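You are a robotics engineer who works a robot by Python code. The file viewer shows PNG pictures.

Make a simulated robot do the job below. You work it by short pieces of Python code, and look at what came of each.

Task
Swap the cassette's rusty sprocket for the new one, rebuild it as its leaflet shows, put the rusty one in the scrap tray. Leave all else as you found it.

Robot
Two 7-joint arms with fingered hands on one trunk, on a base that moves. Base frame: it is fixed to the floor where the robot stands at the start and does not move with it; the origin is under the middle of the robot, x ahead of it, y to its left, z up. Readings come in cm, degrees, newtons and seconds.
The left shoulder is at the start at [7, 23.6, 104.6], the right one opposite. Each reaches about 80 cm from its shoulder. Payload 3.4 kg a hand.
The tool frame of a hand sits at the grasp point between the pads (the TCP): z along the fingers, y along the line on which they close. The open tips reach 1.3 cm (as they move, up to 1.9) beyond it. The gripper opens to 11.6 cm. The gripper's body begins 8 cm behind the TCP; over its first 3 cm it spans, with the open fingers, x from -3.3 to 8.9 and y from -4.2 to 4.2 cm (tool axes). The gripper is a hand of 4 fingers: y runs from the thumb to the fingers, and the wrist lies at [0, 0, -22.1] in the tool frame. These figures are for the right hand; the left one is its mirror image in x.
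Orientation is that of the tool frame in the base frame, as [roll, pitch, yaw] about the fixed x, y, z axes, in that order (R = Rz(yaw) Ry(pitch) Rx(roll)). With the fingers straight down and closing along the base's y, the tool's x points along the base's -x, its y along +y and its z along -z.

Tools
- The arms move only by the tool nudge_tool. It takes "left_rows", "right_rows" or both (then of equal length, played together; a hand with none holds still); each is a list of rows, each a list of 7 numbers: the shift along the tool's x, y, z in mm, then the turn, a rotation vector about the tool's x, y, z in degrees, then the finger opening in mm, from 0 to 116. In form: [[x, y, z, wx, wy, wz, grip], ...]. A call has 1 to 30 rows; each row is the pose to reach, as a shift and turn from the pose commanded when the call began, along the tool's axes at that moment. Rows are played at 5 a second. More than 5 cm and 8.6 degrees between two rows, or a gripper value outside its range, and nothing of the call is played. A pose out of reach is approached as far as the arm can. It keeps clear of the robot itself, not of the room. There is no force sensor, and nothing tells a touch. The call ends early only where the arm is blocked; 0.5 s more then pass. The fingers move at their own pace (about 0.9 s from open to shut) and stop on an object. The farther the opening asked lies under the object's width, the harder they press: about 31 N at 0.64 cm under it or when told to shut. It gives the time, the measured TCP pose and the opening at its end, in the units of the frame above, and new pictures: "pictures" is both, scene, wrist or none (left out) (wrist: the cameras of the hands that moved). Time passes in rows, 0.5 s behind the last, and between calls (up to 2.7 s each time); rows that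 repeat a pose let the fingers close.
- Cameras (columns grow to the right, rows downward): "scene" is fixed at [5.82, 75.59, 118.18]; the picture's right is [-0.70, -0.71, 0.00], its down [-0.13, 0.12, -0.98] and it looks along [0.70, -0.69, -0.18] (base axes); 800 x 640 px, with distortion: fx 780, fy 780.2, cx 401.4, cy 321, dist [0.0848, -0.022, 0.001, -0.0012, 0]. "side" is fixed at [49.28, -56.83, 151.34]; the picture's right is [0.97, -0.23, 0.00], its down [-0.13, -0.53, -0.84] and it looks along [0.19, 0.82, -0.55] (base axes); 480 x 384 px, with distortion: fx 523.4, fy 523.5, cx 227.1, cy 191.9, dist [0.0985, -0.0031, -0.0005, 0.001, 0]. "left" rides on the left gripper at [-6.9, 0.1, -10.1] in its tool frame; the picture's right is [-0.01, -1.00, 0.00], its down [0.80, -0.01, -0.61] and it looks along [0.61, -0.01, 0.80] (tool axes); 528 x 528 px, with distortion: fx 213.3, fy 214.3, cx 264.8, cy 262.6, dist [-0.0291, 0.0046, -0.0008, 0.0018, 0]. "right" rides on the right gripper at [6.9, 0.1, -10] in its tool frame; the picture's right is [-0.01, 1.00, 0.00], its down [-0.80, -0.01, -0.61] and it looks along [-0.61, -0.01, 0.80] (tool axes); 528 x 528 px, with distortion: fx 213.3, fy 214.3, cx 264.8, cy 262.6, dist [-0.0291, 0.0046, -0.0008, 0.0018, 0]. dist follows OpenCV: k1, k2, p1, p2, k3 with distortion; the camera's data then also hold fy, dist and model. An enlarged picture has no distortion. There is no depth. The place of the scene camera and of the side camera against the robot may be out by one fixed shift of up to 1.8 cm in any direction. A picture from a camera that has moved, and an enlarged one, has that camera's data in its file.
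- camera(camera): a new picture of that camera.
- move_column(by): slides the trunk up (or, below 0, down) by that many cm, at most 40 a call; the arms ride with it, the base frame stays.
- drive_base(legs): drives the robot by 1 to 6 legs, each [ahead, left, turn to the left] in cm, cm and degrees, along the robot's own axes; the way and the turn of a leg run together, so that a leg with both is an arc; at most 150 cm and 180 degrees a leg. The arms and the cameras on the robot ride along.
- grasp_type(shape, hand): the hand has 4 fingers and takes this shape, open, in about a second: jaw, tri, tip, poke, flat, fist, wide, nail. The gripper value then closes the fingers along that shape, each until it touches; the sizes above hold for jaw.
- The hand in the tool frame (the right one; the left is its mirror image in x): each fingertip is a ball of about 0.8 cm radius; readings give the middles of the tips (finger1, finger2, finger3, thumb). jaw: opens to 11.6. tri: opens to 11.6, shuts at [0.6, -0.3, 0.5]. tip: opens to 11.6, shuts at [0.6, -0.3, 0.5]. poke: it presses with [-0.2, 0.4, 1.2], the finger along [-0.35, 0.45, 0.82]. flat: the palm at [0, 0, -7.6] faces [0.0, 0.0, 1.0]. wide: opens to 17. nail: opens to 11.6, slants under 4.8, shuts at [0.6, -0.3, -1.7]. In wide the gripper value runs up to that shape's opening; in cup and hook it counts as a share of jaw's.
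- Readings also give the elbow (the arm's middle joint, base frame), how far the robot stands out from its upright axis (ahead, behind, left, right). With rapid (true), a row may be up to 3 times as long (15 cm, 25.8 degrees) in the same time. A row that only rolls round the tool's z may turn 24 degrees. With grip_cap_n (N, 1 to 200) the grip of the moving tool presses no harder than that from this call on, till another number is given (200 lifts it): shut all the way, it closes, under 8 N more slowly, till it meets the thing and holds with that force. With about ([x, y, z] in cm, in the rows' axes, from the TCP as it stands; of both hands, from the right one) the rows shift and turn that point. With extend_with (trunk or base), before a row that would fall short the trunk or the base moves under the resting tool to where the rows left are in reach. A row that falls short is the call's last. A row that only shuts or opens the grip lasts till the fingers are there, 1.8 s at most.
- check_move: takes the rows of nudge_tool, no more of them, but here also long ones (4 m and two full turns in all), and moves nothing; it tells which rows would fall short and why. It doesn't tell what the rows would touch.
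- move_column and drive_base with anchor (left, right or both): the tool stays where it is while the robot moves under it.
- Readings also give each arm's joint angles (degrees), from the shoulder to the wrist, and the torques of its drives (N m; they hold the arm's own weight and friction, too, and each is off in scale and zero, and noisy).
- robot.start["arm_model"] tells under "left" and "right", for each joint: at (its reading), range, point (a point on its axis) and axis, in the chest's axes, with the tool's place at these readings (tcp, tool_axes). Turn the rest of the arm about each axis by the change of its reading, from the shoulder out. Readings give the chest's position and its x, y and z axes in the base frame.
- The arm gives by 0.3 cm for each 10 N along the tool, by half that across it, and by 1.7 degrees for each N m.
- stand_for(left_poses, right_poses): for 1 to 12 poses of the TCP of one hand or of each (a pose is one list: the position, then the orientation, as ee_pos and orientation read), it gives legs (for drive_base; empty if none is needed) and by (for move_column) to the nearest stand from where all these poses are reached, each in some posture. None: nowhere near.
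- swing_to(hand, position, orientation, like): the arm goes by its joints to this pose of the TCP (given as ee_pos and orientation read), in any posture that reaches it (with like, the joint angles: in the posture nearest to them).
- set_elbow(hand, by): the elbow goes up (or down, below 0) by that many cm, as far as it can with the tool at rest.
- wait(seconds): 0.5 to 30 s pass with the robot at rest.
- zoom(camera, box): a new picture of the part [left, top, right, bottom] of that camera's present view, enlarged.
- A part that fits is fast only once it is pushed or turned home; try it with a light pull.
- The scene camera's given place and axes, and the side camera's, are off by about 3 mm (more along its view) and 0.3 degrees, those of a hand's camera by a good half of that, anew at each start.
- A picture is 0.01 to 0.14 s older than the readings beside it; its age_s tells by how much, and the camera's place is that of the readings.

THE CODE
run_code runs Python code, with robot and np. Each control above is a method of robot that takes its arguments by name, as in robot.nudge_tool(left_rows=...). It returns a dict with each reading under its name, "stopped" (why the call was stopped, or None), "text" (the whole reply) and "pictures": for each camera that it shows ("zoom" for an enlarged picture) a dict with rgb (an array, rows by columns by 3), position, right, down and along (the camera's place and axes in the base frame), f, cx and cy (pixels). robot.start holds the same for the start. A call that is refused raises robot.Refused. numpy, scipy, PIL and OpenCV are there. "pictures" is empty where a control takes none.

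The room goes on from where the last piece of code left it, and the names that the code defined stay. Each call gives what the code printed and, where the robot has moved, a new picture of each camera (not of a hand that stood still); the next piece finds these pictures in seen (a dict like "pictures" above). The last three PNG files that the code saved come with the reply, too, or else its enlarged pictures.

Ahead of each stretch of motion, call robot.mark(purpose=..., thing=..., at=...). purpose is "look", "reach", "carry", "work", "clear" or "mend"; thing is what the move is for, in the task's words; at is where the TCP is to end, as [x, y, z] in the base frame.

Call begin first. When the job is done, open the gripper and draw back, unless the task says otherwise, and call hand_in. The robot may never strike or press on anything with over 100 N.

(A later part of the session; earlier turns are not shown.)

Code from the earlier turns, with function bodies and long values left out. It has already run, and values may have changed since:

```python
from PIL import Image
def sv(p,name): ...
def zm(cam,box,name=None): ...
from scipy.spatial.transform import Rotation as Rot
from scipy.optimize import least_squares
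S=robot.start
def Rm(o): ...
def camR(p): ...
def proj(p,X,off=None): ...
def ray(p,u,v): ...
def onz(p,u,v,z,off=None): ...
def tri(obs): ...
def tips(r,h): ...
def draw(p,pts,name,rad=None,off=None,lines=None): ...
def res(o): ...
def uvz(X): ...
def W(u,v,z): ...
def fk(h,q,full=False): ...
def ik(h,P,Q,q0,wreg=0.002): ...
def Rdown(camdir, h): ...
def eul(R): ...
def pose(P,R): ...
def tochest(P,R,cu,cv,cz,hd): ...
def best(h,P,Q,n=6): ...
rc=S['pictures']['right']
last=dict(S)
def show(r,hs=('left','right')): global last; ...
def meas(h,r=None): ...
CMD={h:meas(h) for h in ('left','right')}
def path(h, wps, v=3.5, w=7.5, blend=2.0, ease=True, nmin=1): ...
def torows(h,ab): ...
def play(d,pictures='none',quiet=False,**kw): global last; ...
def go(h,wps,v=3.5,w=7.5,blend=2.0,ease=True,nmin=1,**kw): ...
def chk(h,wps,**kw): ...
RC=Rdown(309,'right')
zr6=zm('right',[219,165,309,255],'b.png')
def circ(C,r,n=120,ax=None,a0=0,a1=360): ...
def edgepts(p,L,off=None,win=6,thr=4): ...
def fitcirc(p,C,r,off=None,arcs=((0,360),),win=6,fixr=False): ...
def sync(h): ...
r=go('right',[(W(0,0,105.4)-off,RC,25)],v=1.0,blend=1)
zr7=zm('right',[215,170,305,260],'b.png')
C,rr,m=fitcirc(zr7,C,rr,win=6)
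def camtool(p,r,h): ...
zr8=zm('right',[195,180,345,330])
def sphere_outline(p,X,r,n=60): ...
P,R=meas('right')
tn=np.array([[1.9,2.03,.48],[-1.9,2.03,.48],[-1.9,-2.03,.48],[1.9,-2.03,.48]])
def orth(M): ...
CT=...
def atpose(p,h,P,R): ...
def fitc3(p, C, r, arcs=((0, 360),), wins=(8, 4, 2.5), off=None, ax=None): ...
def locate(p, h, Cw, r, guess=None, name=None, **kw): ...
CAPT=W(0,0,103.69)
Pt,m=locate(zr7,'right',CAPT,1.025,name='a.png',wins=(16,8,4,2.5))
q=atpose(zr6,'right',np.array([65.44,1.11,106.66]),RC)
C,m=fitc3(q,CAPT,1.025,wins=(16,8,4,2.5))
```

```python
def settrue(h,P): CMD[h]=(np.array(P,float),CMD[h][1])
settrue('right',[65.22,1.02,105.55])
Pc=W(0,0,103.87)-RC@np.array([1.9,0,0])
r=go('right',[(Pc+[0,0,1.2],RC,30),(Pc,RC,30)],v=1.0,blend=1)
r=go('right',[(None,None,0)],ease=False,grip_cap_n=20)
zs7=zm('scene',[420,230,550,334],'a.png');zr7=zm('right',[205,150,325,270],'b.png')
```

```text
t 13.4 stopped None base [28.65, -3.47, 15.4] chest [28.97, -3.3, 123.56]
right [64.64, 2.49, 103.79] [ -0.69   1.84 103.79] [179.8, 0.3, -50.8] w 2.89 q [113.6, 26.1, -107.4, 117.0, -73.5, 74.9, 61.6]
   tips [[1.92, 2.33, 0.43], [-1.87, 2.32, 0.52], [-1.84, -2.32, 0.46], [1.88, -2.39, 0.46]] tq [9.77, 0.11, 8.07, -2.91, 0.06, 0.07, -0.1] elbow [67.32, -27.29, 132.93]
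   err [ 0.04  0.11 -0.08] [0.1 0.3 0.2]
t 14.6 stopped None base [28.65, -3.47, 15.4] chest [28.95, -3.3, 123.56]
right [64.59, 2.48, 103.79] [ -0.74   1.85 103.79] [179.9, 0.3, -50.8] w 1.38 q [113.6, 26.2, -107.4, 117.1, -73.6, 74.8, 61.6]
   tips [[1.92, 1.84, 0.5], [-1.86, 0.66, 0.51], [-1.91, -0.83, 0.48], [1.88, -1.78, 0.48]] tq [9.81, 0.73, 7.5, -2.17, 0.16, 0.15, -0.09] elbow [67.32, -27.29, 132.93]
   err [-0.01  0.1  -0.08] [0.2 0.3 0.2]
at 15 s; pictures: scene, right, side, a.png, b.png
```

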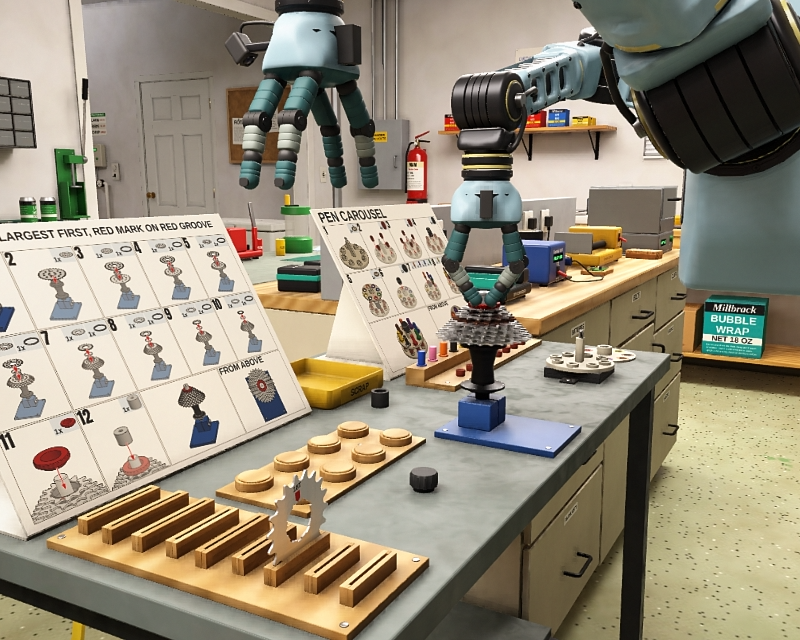

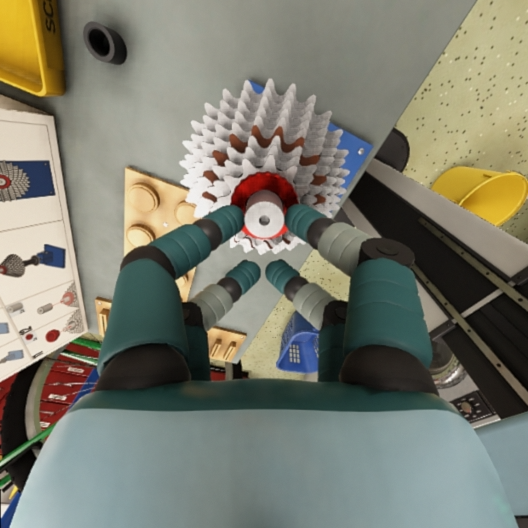

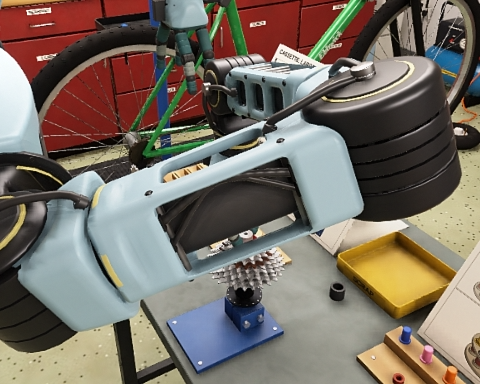

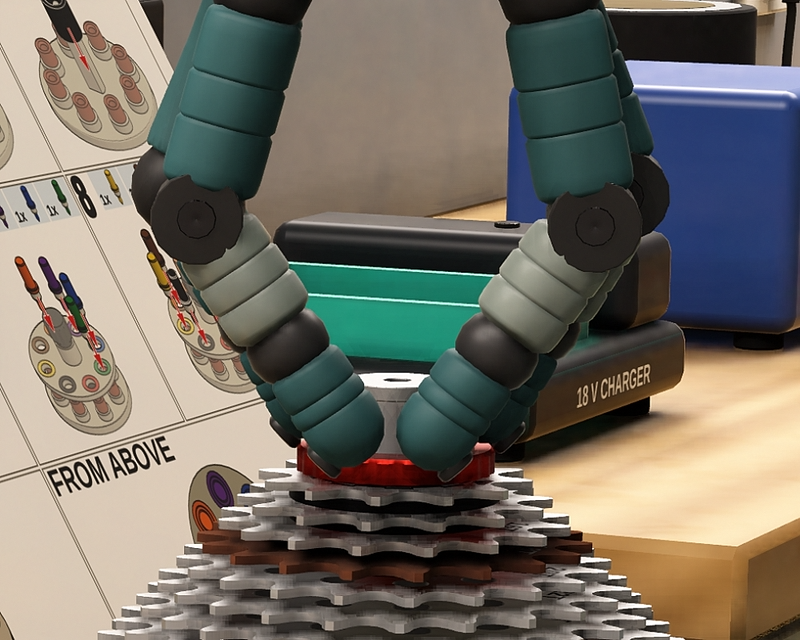

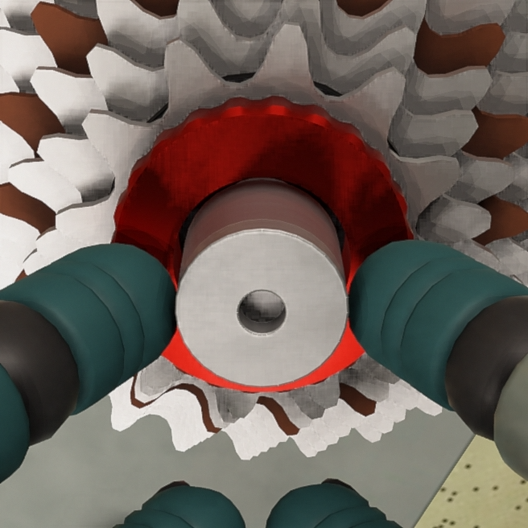

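```python
robot.mark(purpose='work',thing='cassette end cap',at=list(Pc+[0,0,3]))
r=go('right',[(Pc+[0,0,0.9],RC,0)],v=0.4,blend=1)
zs7=zm('scene',[420,230,550,334],'a.png');zr7=zm('right',[205,150,325,270],'b.png')
```

```text
t 16.0 stopped None base [28.65, -3.47, 15.4] chest [28.91, -3.31, 123.57]
right [64.58, 2.4, 104.7] [ -0.77   1.77 104.7 ] [179.9, 0.2, -50.8] w 0.79 q [114.3, 26.4, -106.4, 116.8, -72.3, 75.9, 61.3]
   tips [[1.93, 0.95, 0.26], [-1.86, 0.41, 0.47], [-1.96, -0.67, 0.49], [1.85, -1.02, 0.14]] tq [10.07, 0.12, 7.37, -3.03, -0.14, -0.01, -0.13] elbow [67.32, -27.49, 133.38]
   err [-0.02  0.02 -0.07] [0.1 0.2 0.2]
at 16 s; pictures: scene, right, side, a.png, b.png
```

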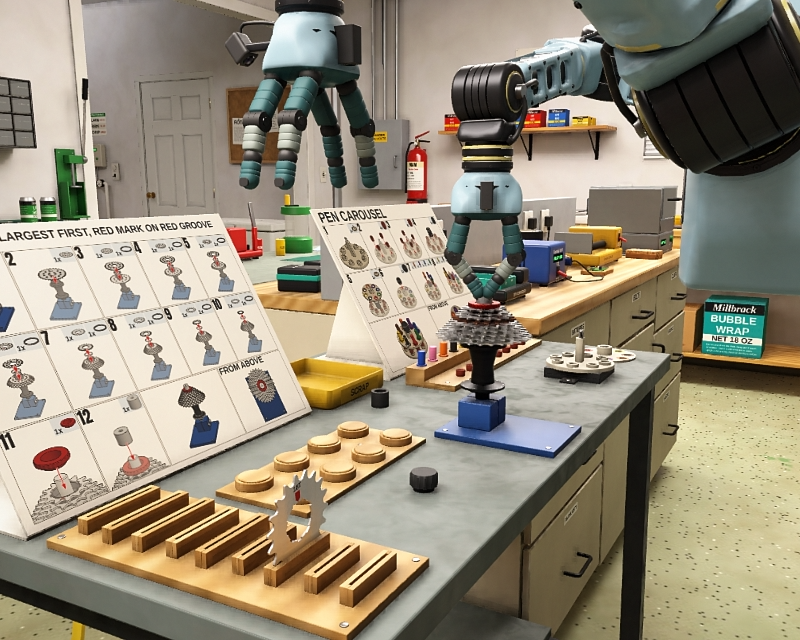

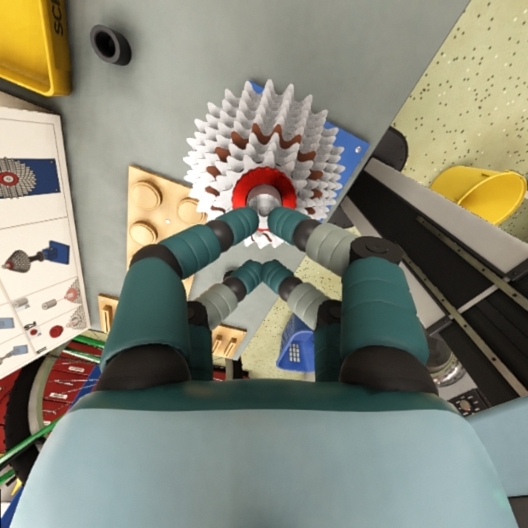

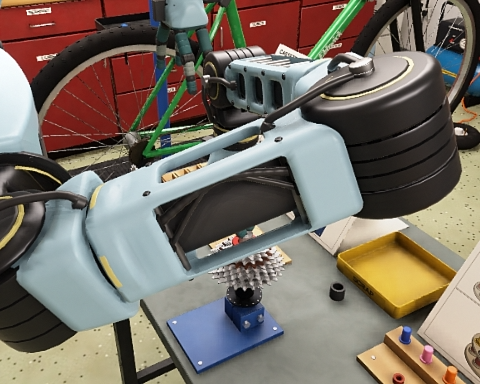

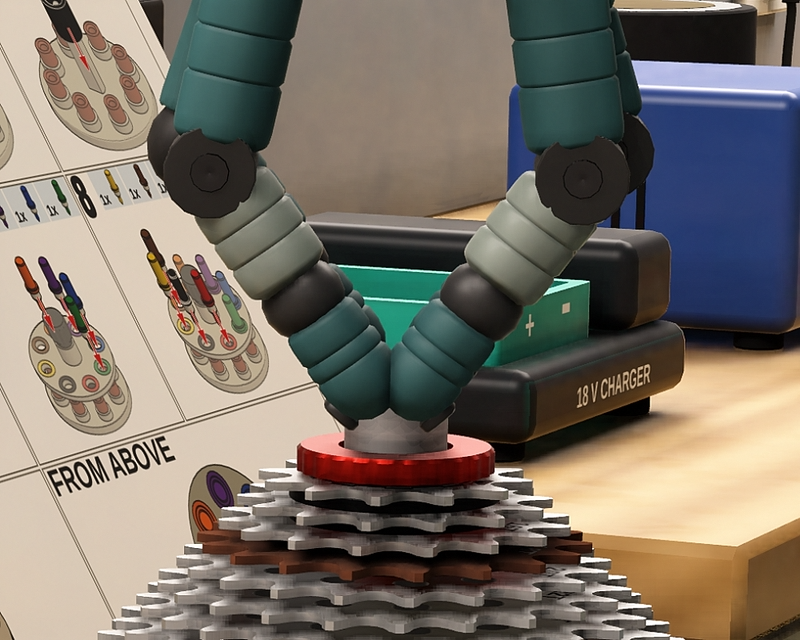

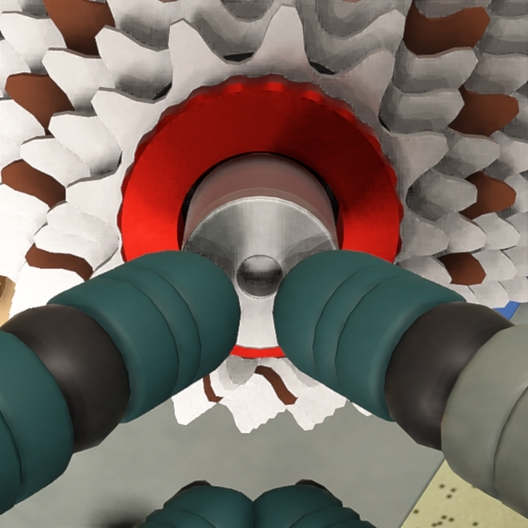

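```python
zz=zm('scene',[310,200,450,312],'a.png')
zz=zm('scene',[340,260,470,364],'b.png')
zz=zm('scene',[20,410,170,530],'c.png')
```

```text
at 16 s; pictures: a.png, b.png, c.png
```

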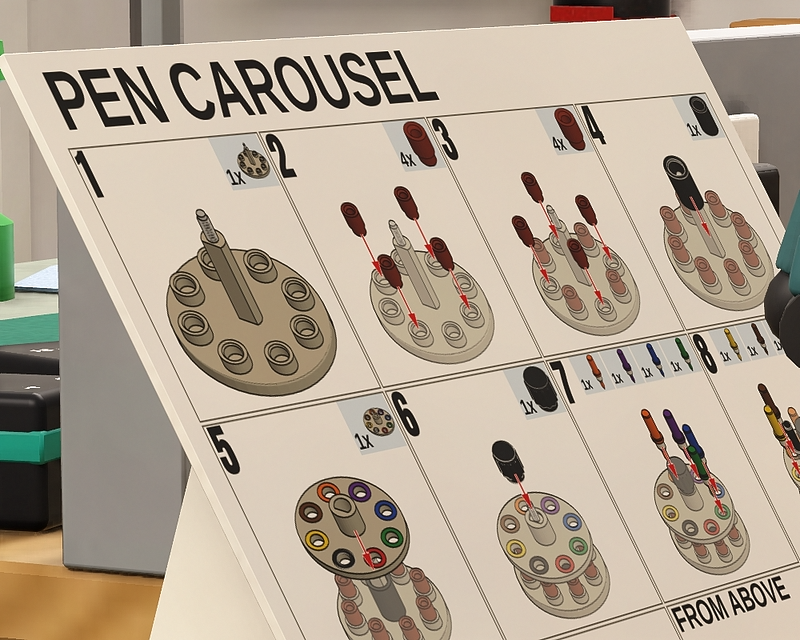

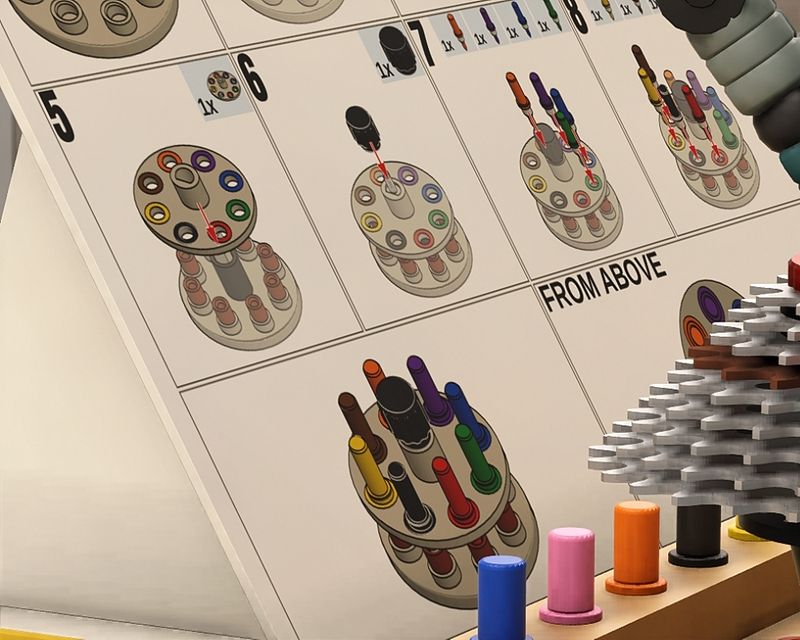

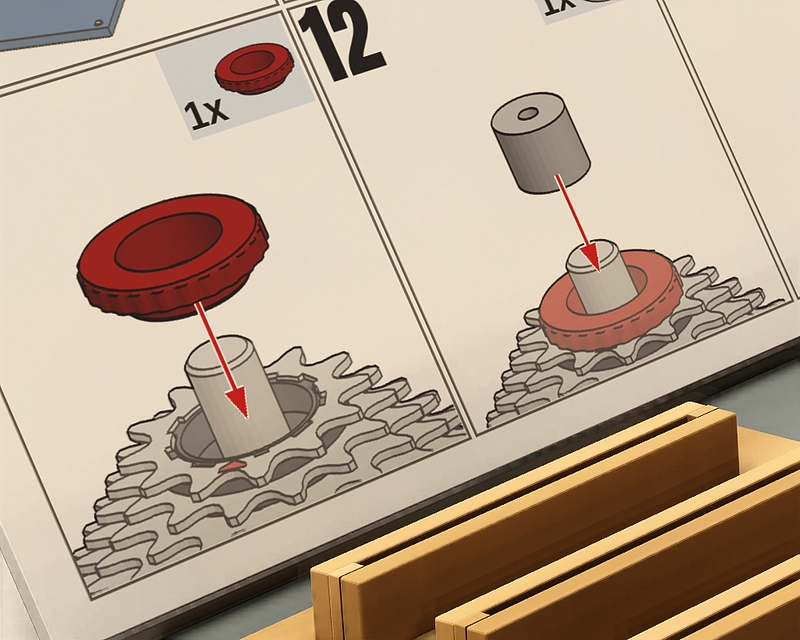

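```python
robot.mark(purpose='mend',thing='cassette end cap',at=list(Pc+[0,0,-0.15]))
Pc2=Pc+[0,0,-0.15]
r=go('right',[(None,None,28)],ease=False,grip_cap_n=200,quiet=True)
r=go('right',[(Pc2,RC,28)],v=0.8,blend=1,quiet=True)
r=go('right',[(None,None,0)],ease=False)
zs7=zm('scene',[420,230,550,334],'a.png');zr7=zm('right',[205,150,325,270],'b.png')
```

```text
t 19.3 stopped None base [28.65, -3.47, 15.4] chest [28.95, -3.29, 123.56]
right [64.42, 2.37, 103.6] [ -0.94   1.79 103.6 ] [179.9, 0.3, -50.8] w 1.57 q [113.4, 26.2, -107.4, 117.3, -73.9, 74.8, 61.8]
   tips [[1.94, 1.87, 0.4], [-1.91, 0.81, 0.49], [-1.88, -0.74, 0.51], [1.85, -1.89, 0.55]] tq [9.63, 0.48, 7.62, -2.53, 0.15, 0.15, -0.09] elbow [67.41, -27.63, 133.24]
   err [-0.18 -0.01 -0.12] [0.2 0.3 0.2]
at 19 s; pictures: scene, right, side, a.png, b.png
```

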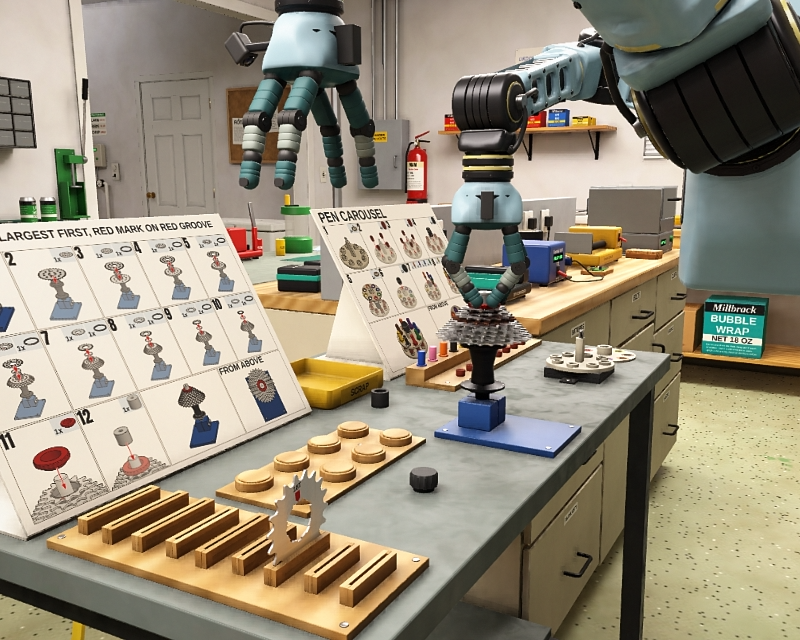

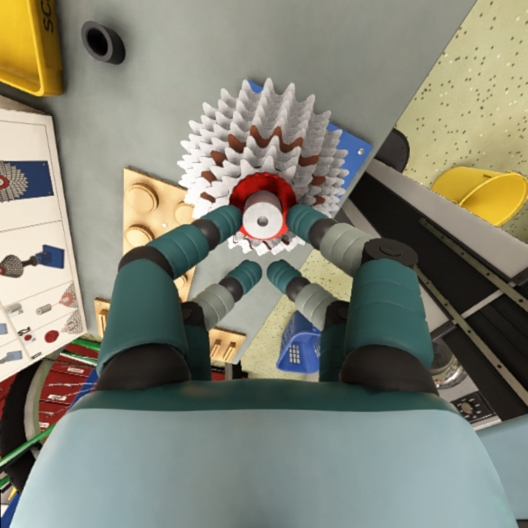

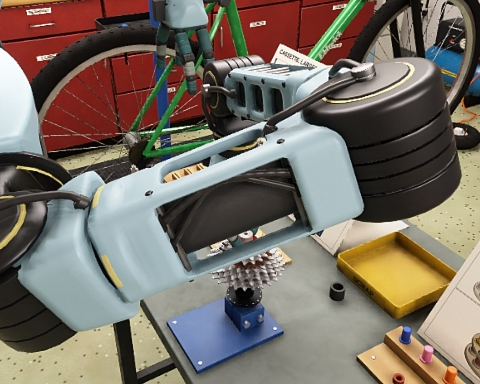

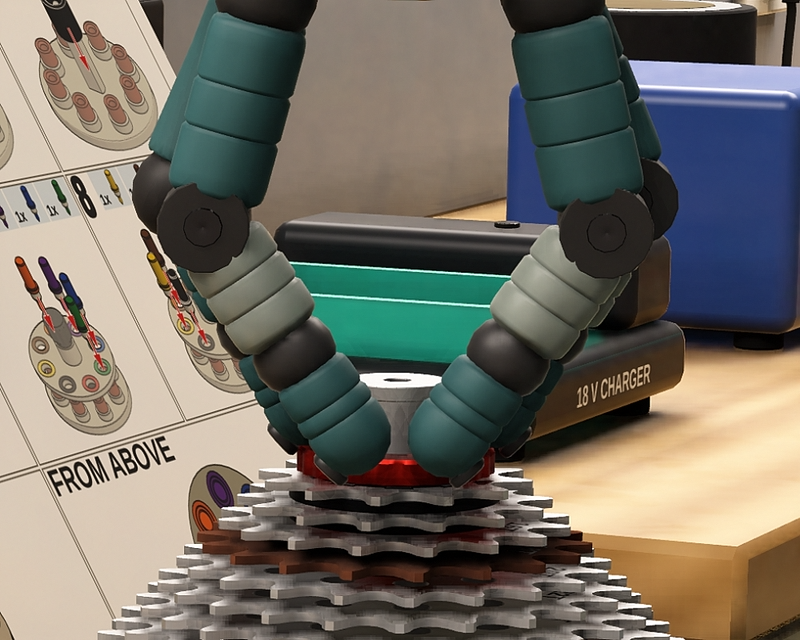

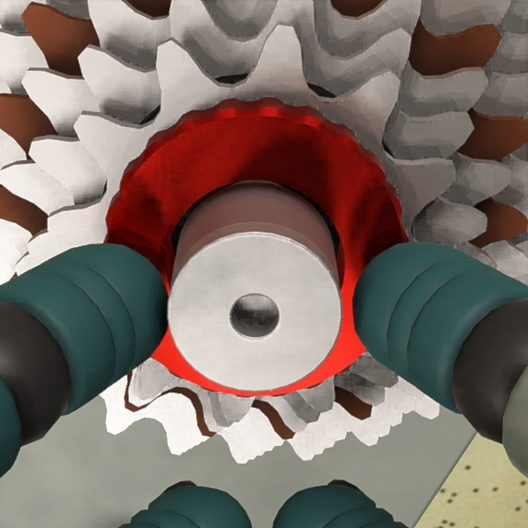

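```python
r=robot.wait(seconds=0.5);show(r,('right',))
zs7=zm('scene',[445,265,525,329],'a.png');zr7=zm('right',[205,180,325,300],'b.png');zl7=zm('left',[438,150,528,240],'c.png')
```

```text
t 19.8 stopped None base [28.65, -3.47, 15.4] chest [28.98, -3.27, 123.56]
right [64.45, 2.4, 103.59] [ -0.9    1.81 103.59] [179.9, 0.3, -50.8] w 1.43 q [113.4, 26.2, -107.4, 117.2, -73.8, 74.8, 61.9]
   tips [[1.9, 1.89, 0.47], [-1.93, 0.4, 0.34], [-1.94, -0.55, 0.38], [1.92, -1.86, 0.35]] tq [9.4, -0.09, 7.67, -2.2, 0.35, 0.34, -0.09] elbow [67.41, -27.63, 133.24]
at 20 s; pictures: scene, side, a.png, b.png, c.png
```

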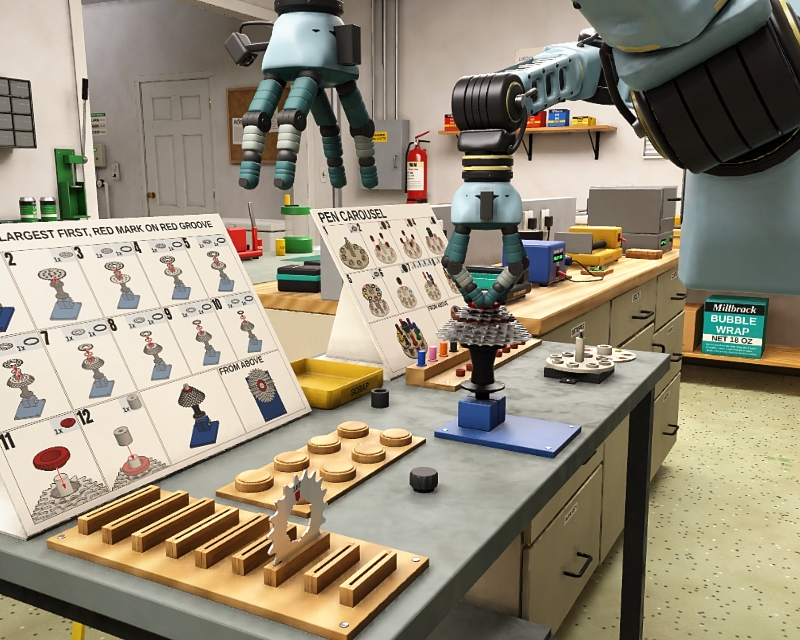

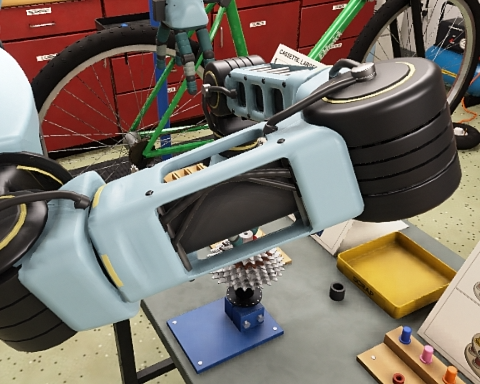

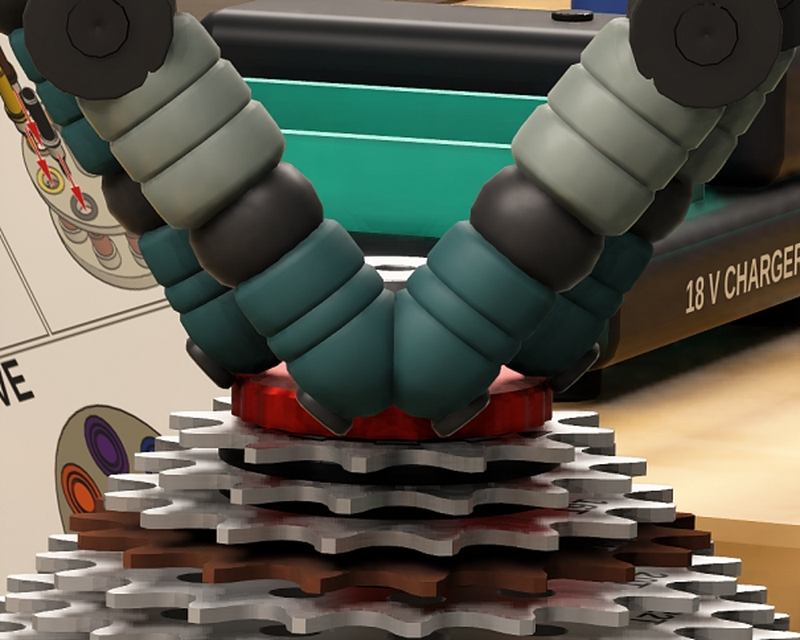

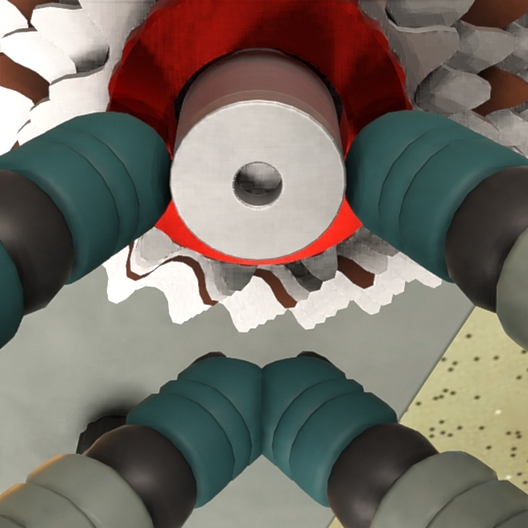

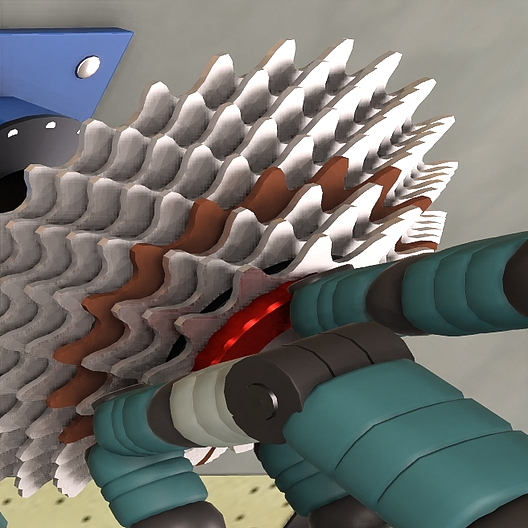

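```python
def jac(h,r):
    q=np.array(r[h+'_joint angles']);A=np.array(r['chest axes']).T;P,Q=fk(h,q);J=np.zeros((6,7))
    for i in range(7):
        d=q.copy();d[i]+=0.01;p,R=fk(h,d)
        J[:3,i]=A@(p-P)/100/np.radians(0.01);J[3:,i]=A@Rot.from_matrix(R@Q.T).as_rotvec()/np.radians(0.01)
    return J
def force(h,r,base):
    J=jac(h,r);d=np.array(r[h+'_joint torques'])-base;sg=np.array([.4,.4,.4,.35,.08,.08,.05])
    A=np.vstack([J.T/sg[:,None],np.diag([0,0,0,8,8,0.])]);x=np.linalg.lstsq(A,np.r_[d/sg,np.zeros(6)],rcond=None)[0]
    return x.round(2)  # what the hand exerts
TB=np.mean([[9.65,1.1,8.03,-2.76,-0.03,0.24,-0.06],[10.2,0.86,8.13,-2.52,0.11,0.15,-0.06],[9.77,0.11,8.07,-2.91,0.06,0.07,-0.1]],0)
print(force('right',last,TB))
robot.mark(purpose='work',thing='cassette end cap',at=list(Pc+[0,0,3]))
r=go('right',[(Pc2+[0,0,0.42],RC,0)],v=0.2,blend=1);print(force('right',r,TB))
zs7=zm('scene',[445,265,525,329],'a.png');zr7=zm('right',[205,150,325,270],'b.png')
```

```text
[-1.41 -0.81 -0.84 -0.05 -0.03  0.02]
t 21.2 stopped None base [28.64, -3.47, 15.4] chest [28.95, -3.37, 123.53]
right [64.61, 2.44, 103.74] [ -0.74   1.8  103.74] [179.7, 0.7, -51.1] w 1.4 q [113.3, 26.3, -107.2, 117.0, -73.5, 74.9, 61.8]
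   tips [[1.9, 1.89, 0.47], [-1.93, 0.4, 0.34], [-1.96, -0.51, 0.32], [1.79, -1.87, 0.48]] tq [14.31, 1.12, 11.77, -4.41, -0.5, 0.2, -0.16] elbow [67.39, -27.48, 133.25]
   err [ 0.01  0.06 -0.4 ] [ 0.4  0.7 -0.1]
[ 1.96  0.59 12.7  -0.07 -0.1   0.1 ]
at 21 s; pictures: scene, side, a.png, b.png
```

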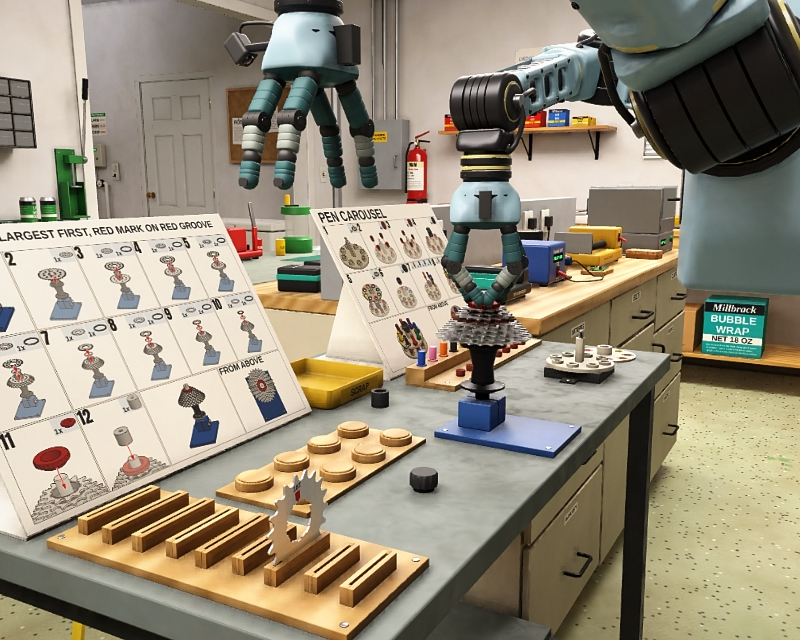

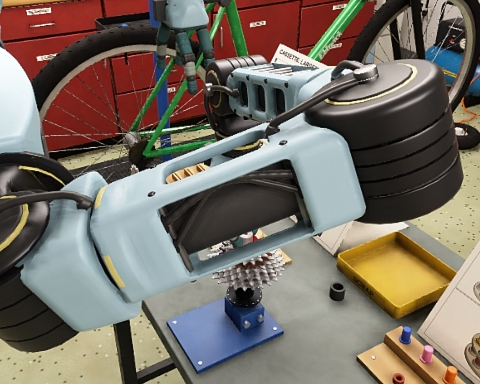

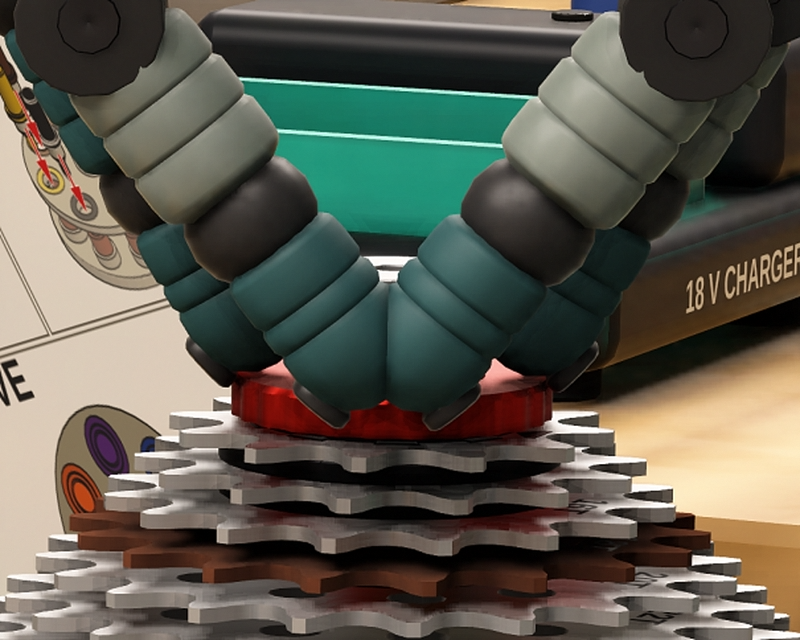

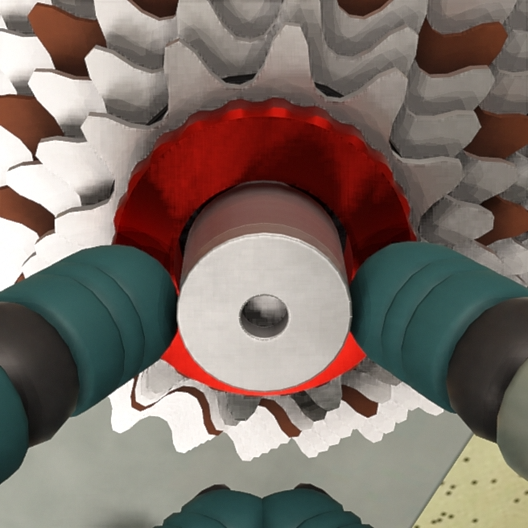

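```python
r=go('right',[(Pc2+[0,0,0.72],RC,0)],v=0.2,blend=1);print(force('right',r,TB))
zs7=zm('scene',[445,265,525,329],'a.png');zr7=zm('right',[205,150,325,270],'b.png')
```

```text
t 22.0 stopped None base [28.65, -3.47, 15.4] chest [29.15, -3.16, 123.47]
right [64.63, 2.44, 103.79] [ -0.72   1.8  103.79] [179.8, 0.9, -51.2] w 1.37 q [113.3, 26.6, -107.1, 117.4, -73.5, 74.8, 61.9]
   tips [[1.82, 1.79, 0.51], [-1.93, 0.4, 0.34], [-1.96, -0.51, 0.32], [1.79, -1.87, 0.48]] tq [16.28, 2.92, 14.28, -4.48, -0.29, 0.79, -0.21] elbow [67.29, -27.43, 132.82]
   err [ 0.03  0.06 -0.65] [ 0.6  0.7 -0.2]
[ 1.630e+00 -2.640e+00  2.236e+01 -1.000e-02 -7.000e-02  1.500e-01]
at 22 s; pictures: scene, side, a.png, b.png
```

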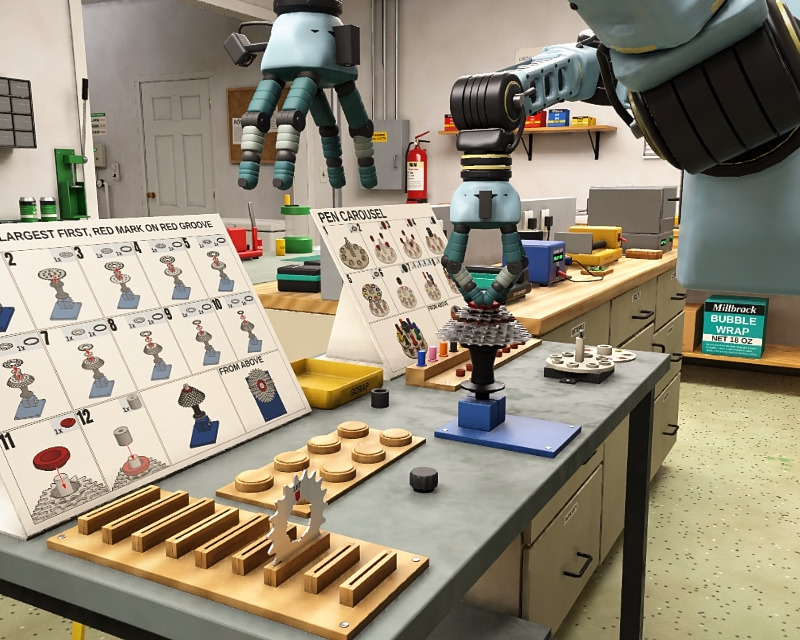

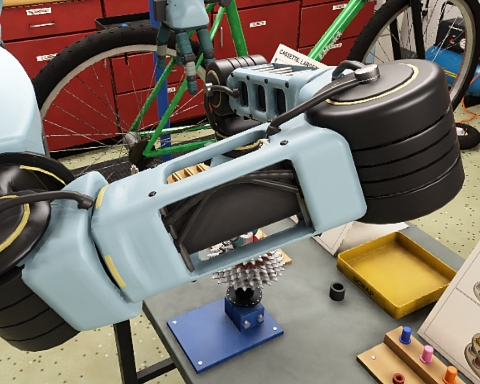

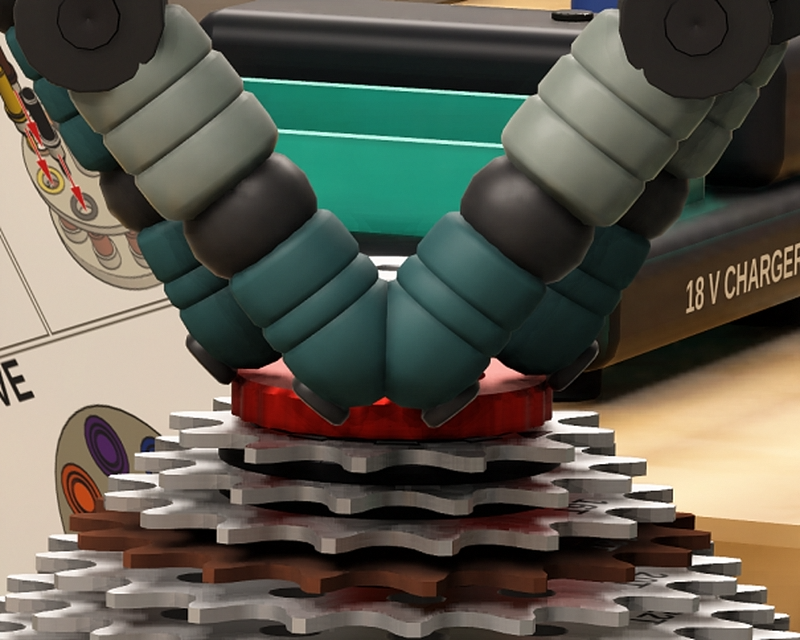

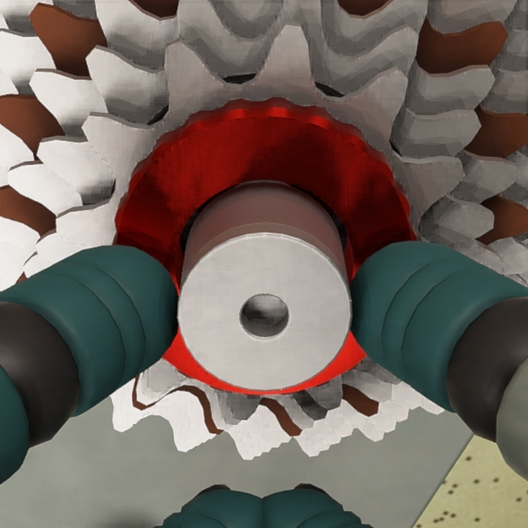

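```python
np.set_printoptions(suppress=True,precision=3,linewidth=160)
r=go('right',[(Pc2+[0,0,1.0],RC,0)],v=0.2,blend=1);print(force('right',r,TB))
zs7=zm('scene',[445,265,525,329],'a.png');zr7=zm('right',[205,150,325,270],'b.png')
```

```text
t 23.2 stopped None base [28.65, -3.47, 15.4] chest [28.95, -3.33, 123.33]
right [64.72, 2.31, 104.58] [ -0.66   1.65 104.58] [180.0, 0.1, -50.9] w 1.22 q [114.2, 26.4, -106.4, 116.9, -72.8, 75.9, 61.6]
   tips [[1.89, 1.49, 0.35], [-1.93, 0.4, 0.34], [-1.96, -0.51, 0.32], [1.91, -1.28, 0.26]] tq [10.32, 0.97, 8.39, -3.41, -0.01, 0.14, -0.14] elbow [67.34, -27.62, 133.3]
   err [ 0.12 -0.07 -0.14] [0.1 0.1 0.1]
[ 0.67  0.11  1.53 -0.    0.07  0.06]
at 23 s; pictures: scene, right, side, a.png, b.png
```

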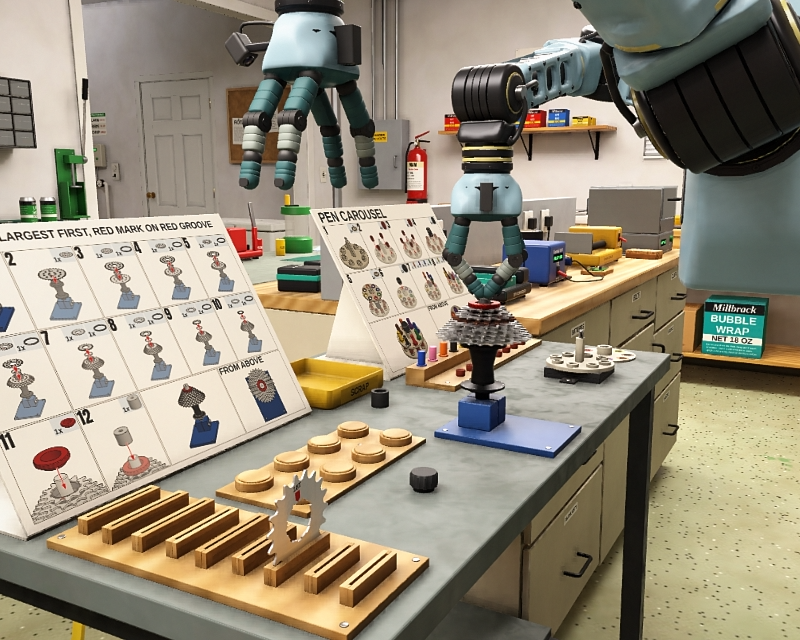

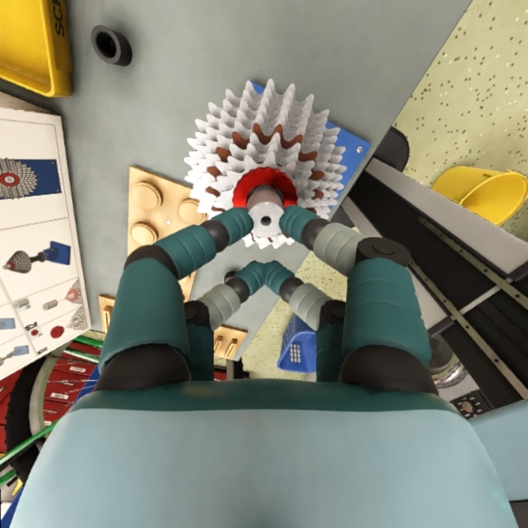

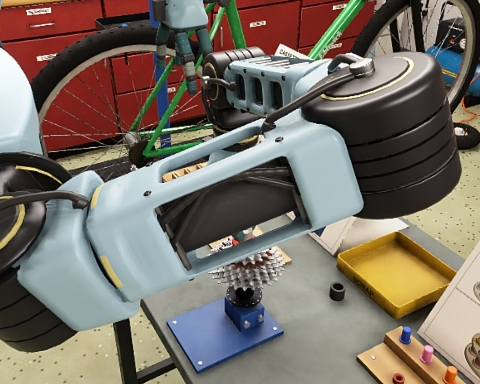

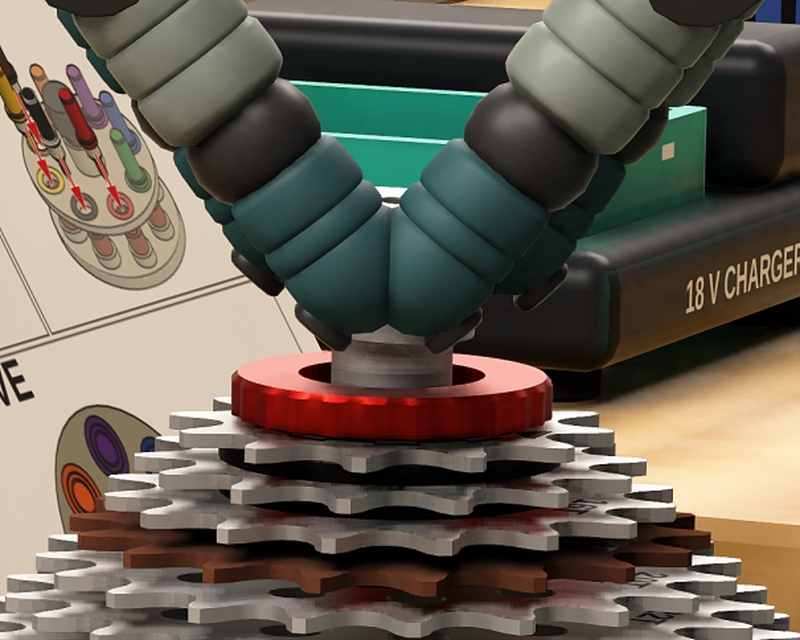

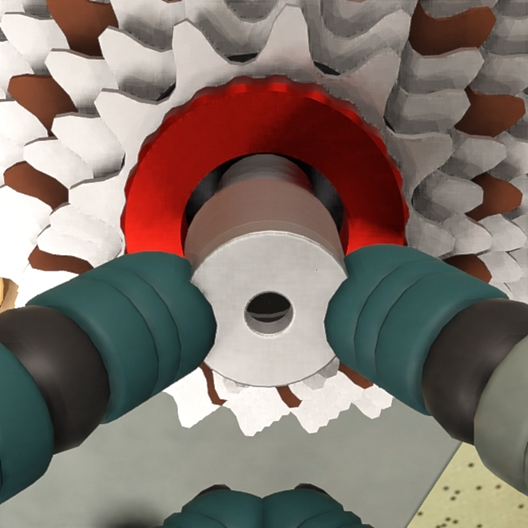

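```python
print('carousel',uvz(onz(rc,192,252,88.5)),uvz(onz(rc,222,245,86.5)),'pen rack',uvz(onz(rc,296,277,86.8)))
robot.mark(purpose='carry',thing='cassette end cap',at=list(W(3,-16,88)-RC@np.array([1.9,0,0])))
r=go('right',[(Pc2+[0,0,3.2],RC,0)],v=0.7,blend=1.5,grip_cap_n=10);print(force('right',r,TB))
zs7=zm('scene',[435,245,535,325],'a.png');zr7=zm('right',[205,130,325,250],'b.png')
```

```text
carousel [ -3.07 -33.54  88.5 ] [ -1.82 -27.83  86.5 ] pen rack [ 10.86 -14.71  86.8 ]
t 24.6 stopped None base [28.65, -3.47, 15.4] chest [28.95, -3.34, 123.33]
right [64.72, 2.36, 106.84] [ -0.65   1.7  106.84] [-179.9, 0.2, -50.9] w 1.16 q [115.9, 27.0, -104.2, 116.3, -70.0, 78.4, 60.7]
   tips [[1.89, 1.49, 0.35], [-1.84, 0.43, 0.4], [-1.91, -0.61, 0.37], [1.92, -1.54, 0.39]] tq [10.21, 0.3, 8.38, -3.21, 0.11, 0.14, -0.13] elbow [66.94, -27.85, 134.07]
   err [ 0.12 -0.02 -0.08] [0.2 0.  0.1]
[-0.12  0.28  1.27 -0.05  0.03  0.05]
at 25 s; pictures: scene, right, side, a.png, b.png
```

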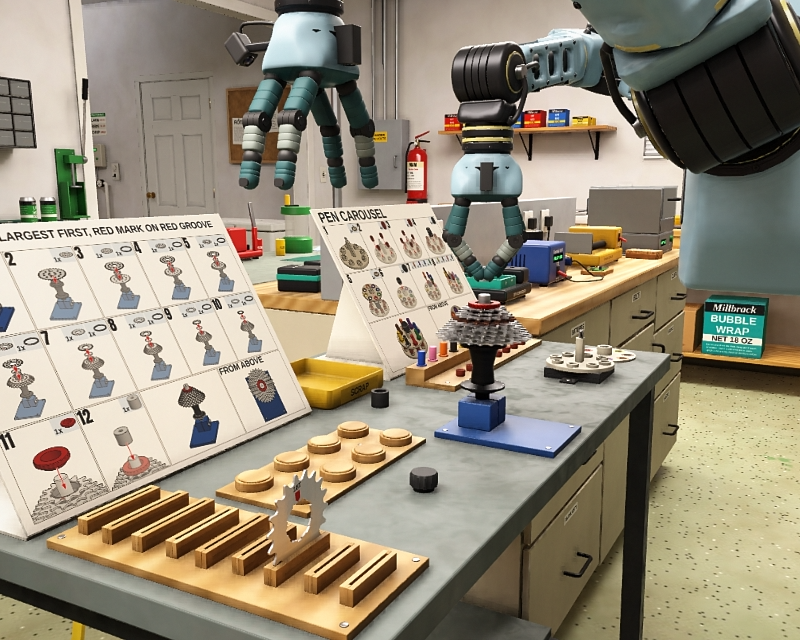

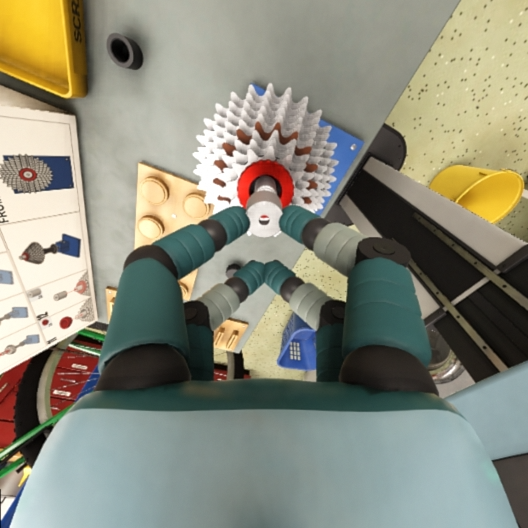

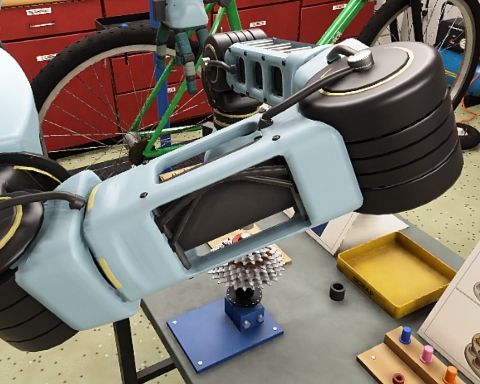

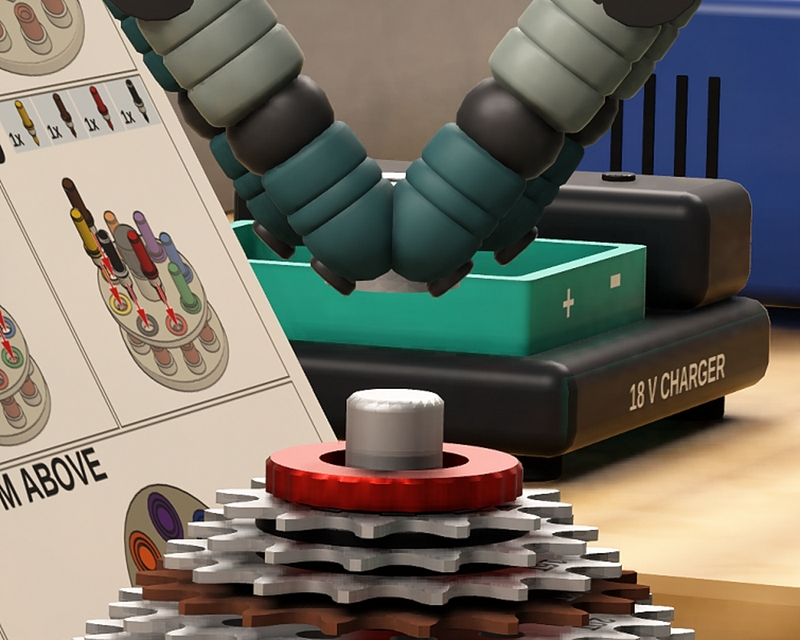

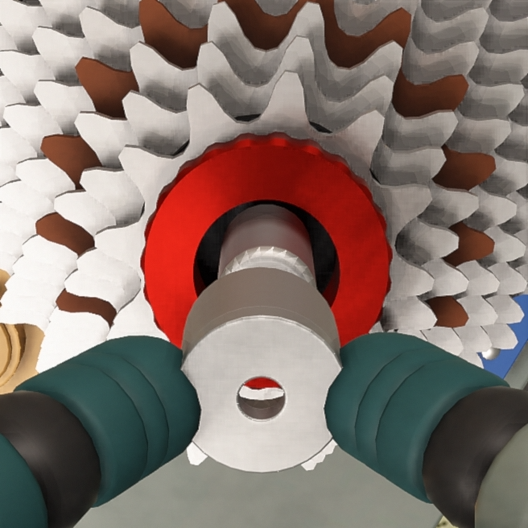

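```python
oc=RC@np.array([1.9,0,0])
CAP0=W(2.5,-18,0)
robot.mark(purpose='carry',thing='cassette end cap',at=list(CAP0+[0,0,87.85]-oc))
r=go('right',[(W(1,-10,106)-oc,RC,0),(CAP0+[0,0,98]-oc,RC,0),(CAP0+[0,0,90]-oc,RC,0),(CAP0+[0,0,87.95]-oc,RC,0,0.3)],v=3.2)
zs7=zm('scene',[480,370,580,450],'a.png');zr7=zm('right',[205,150,325,270],'b.png')
print(force('right',r,TB))
```

```text
t 30.2 stopped None base [28.65, -3.47, 15.4] chest [29.03, -3.34, 122.79]
right [71.82, -14.27, 87.76] [  1.75 -16.23  87.76] [-179.9, 0.2, -50.9] w 1.14 q [99.5, 55.8, -125.7, 119.8, -99.7, 63.1, 40.8]
   tips [[1.89, 1.49, 0.35], [-1.84, 0.43, 0.4], [-1.91, -0.61, 0.37], [1.92, -1.54, 0.39]] tq [8.06, -1.0, 7.37, -0.73, -0.05, 0.07, -0.1] elbow [63.95, -40.5, 124.22]
   err [-0.    0.03 -0.19] [0.2 0.  0.1]
[-1.7   1.71 -3.98 -0.2  -0.27  0.1 ]
at 30 s; pictures: scene, right, side, a.png, b.png
```

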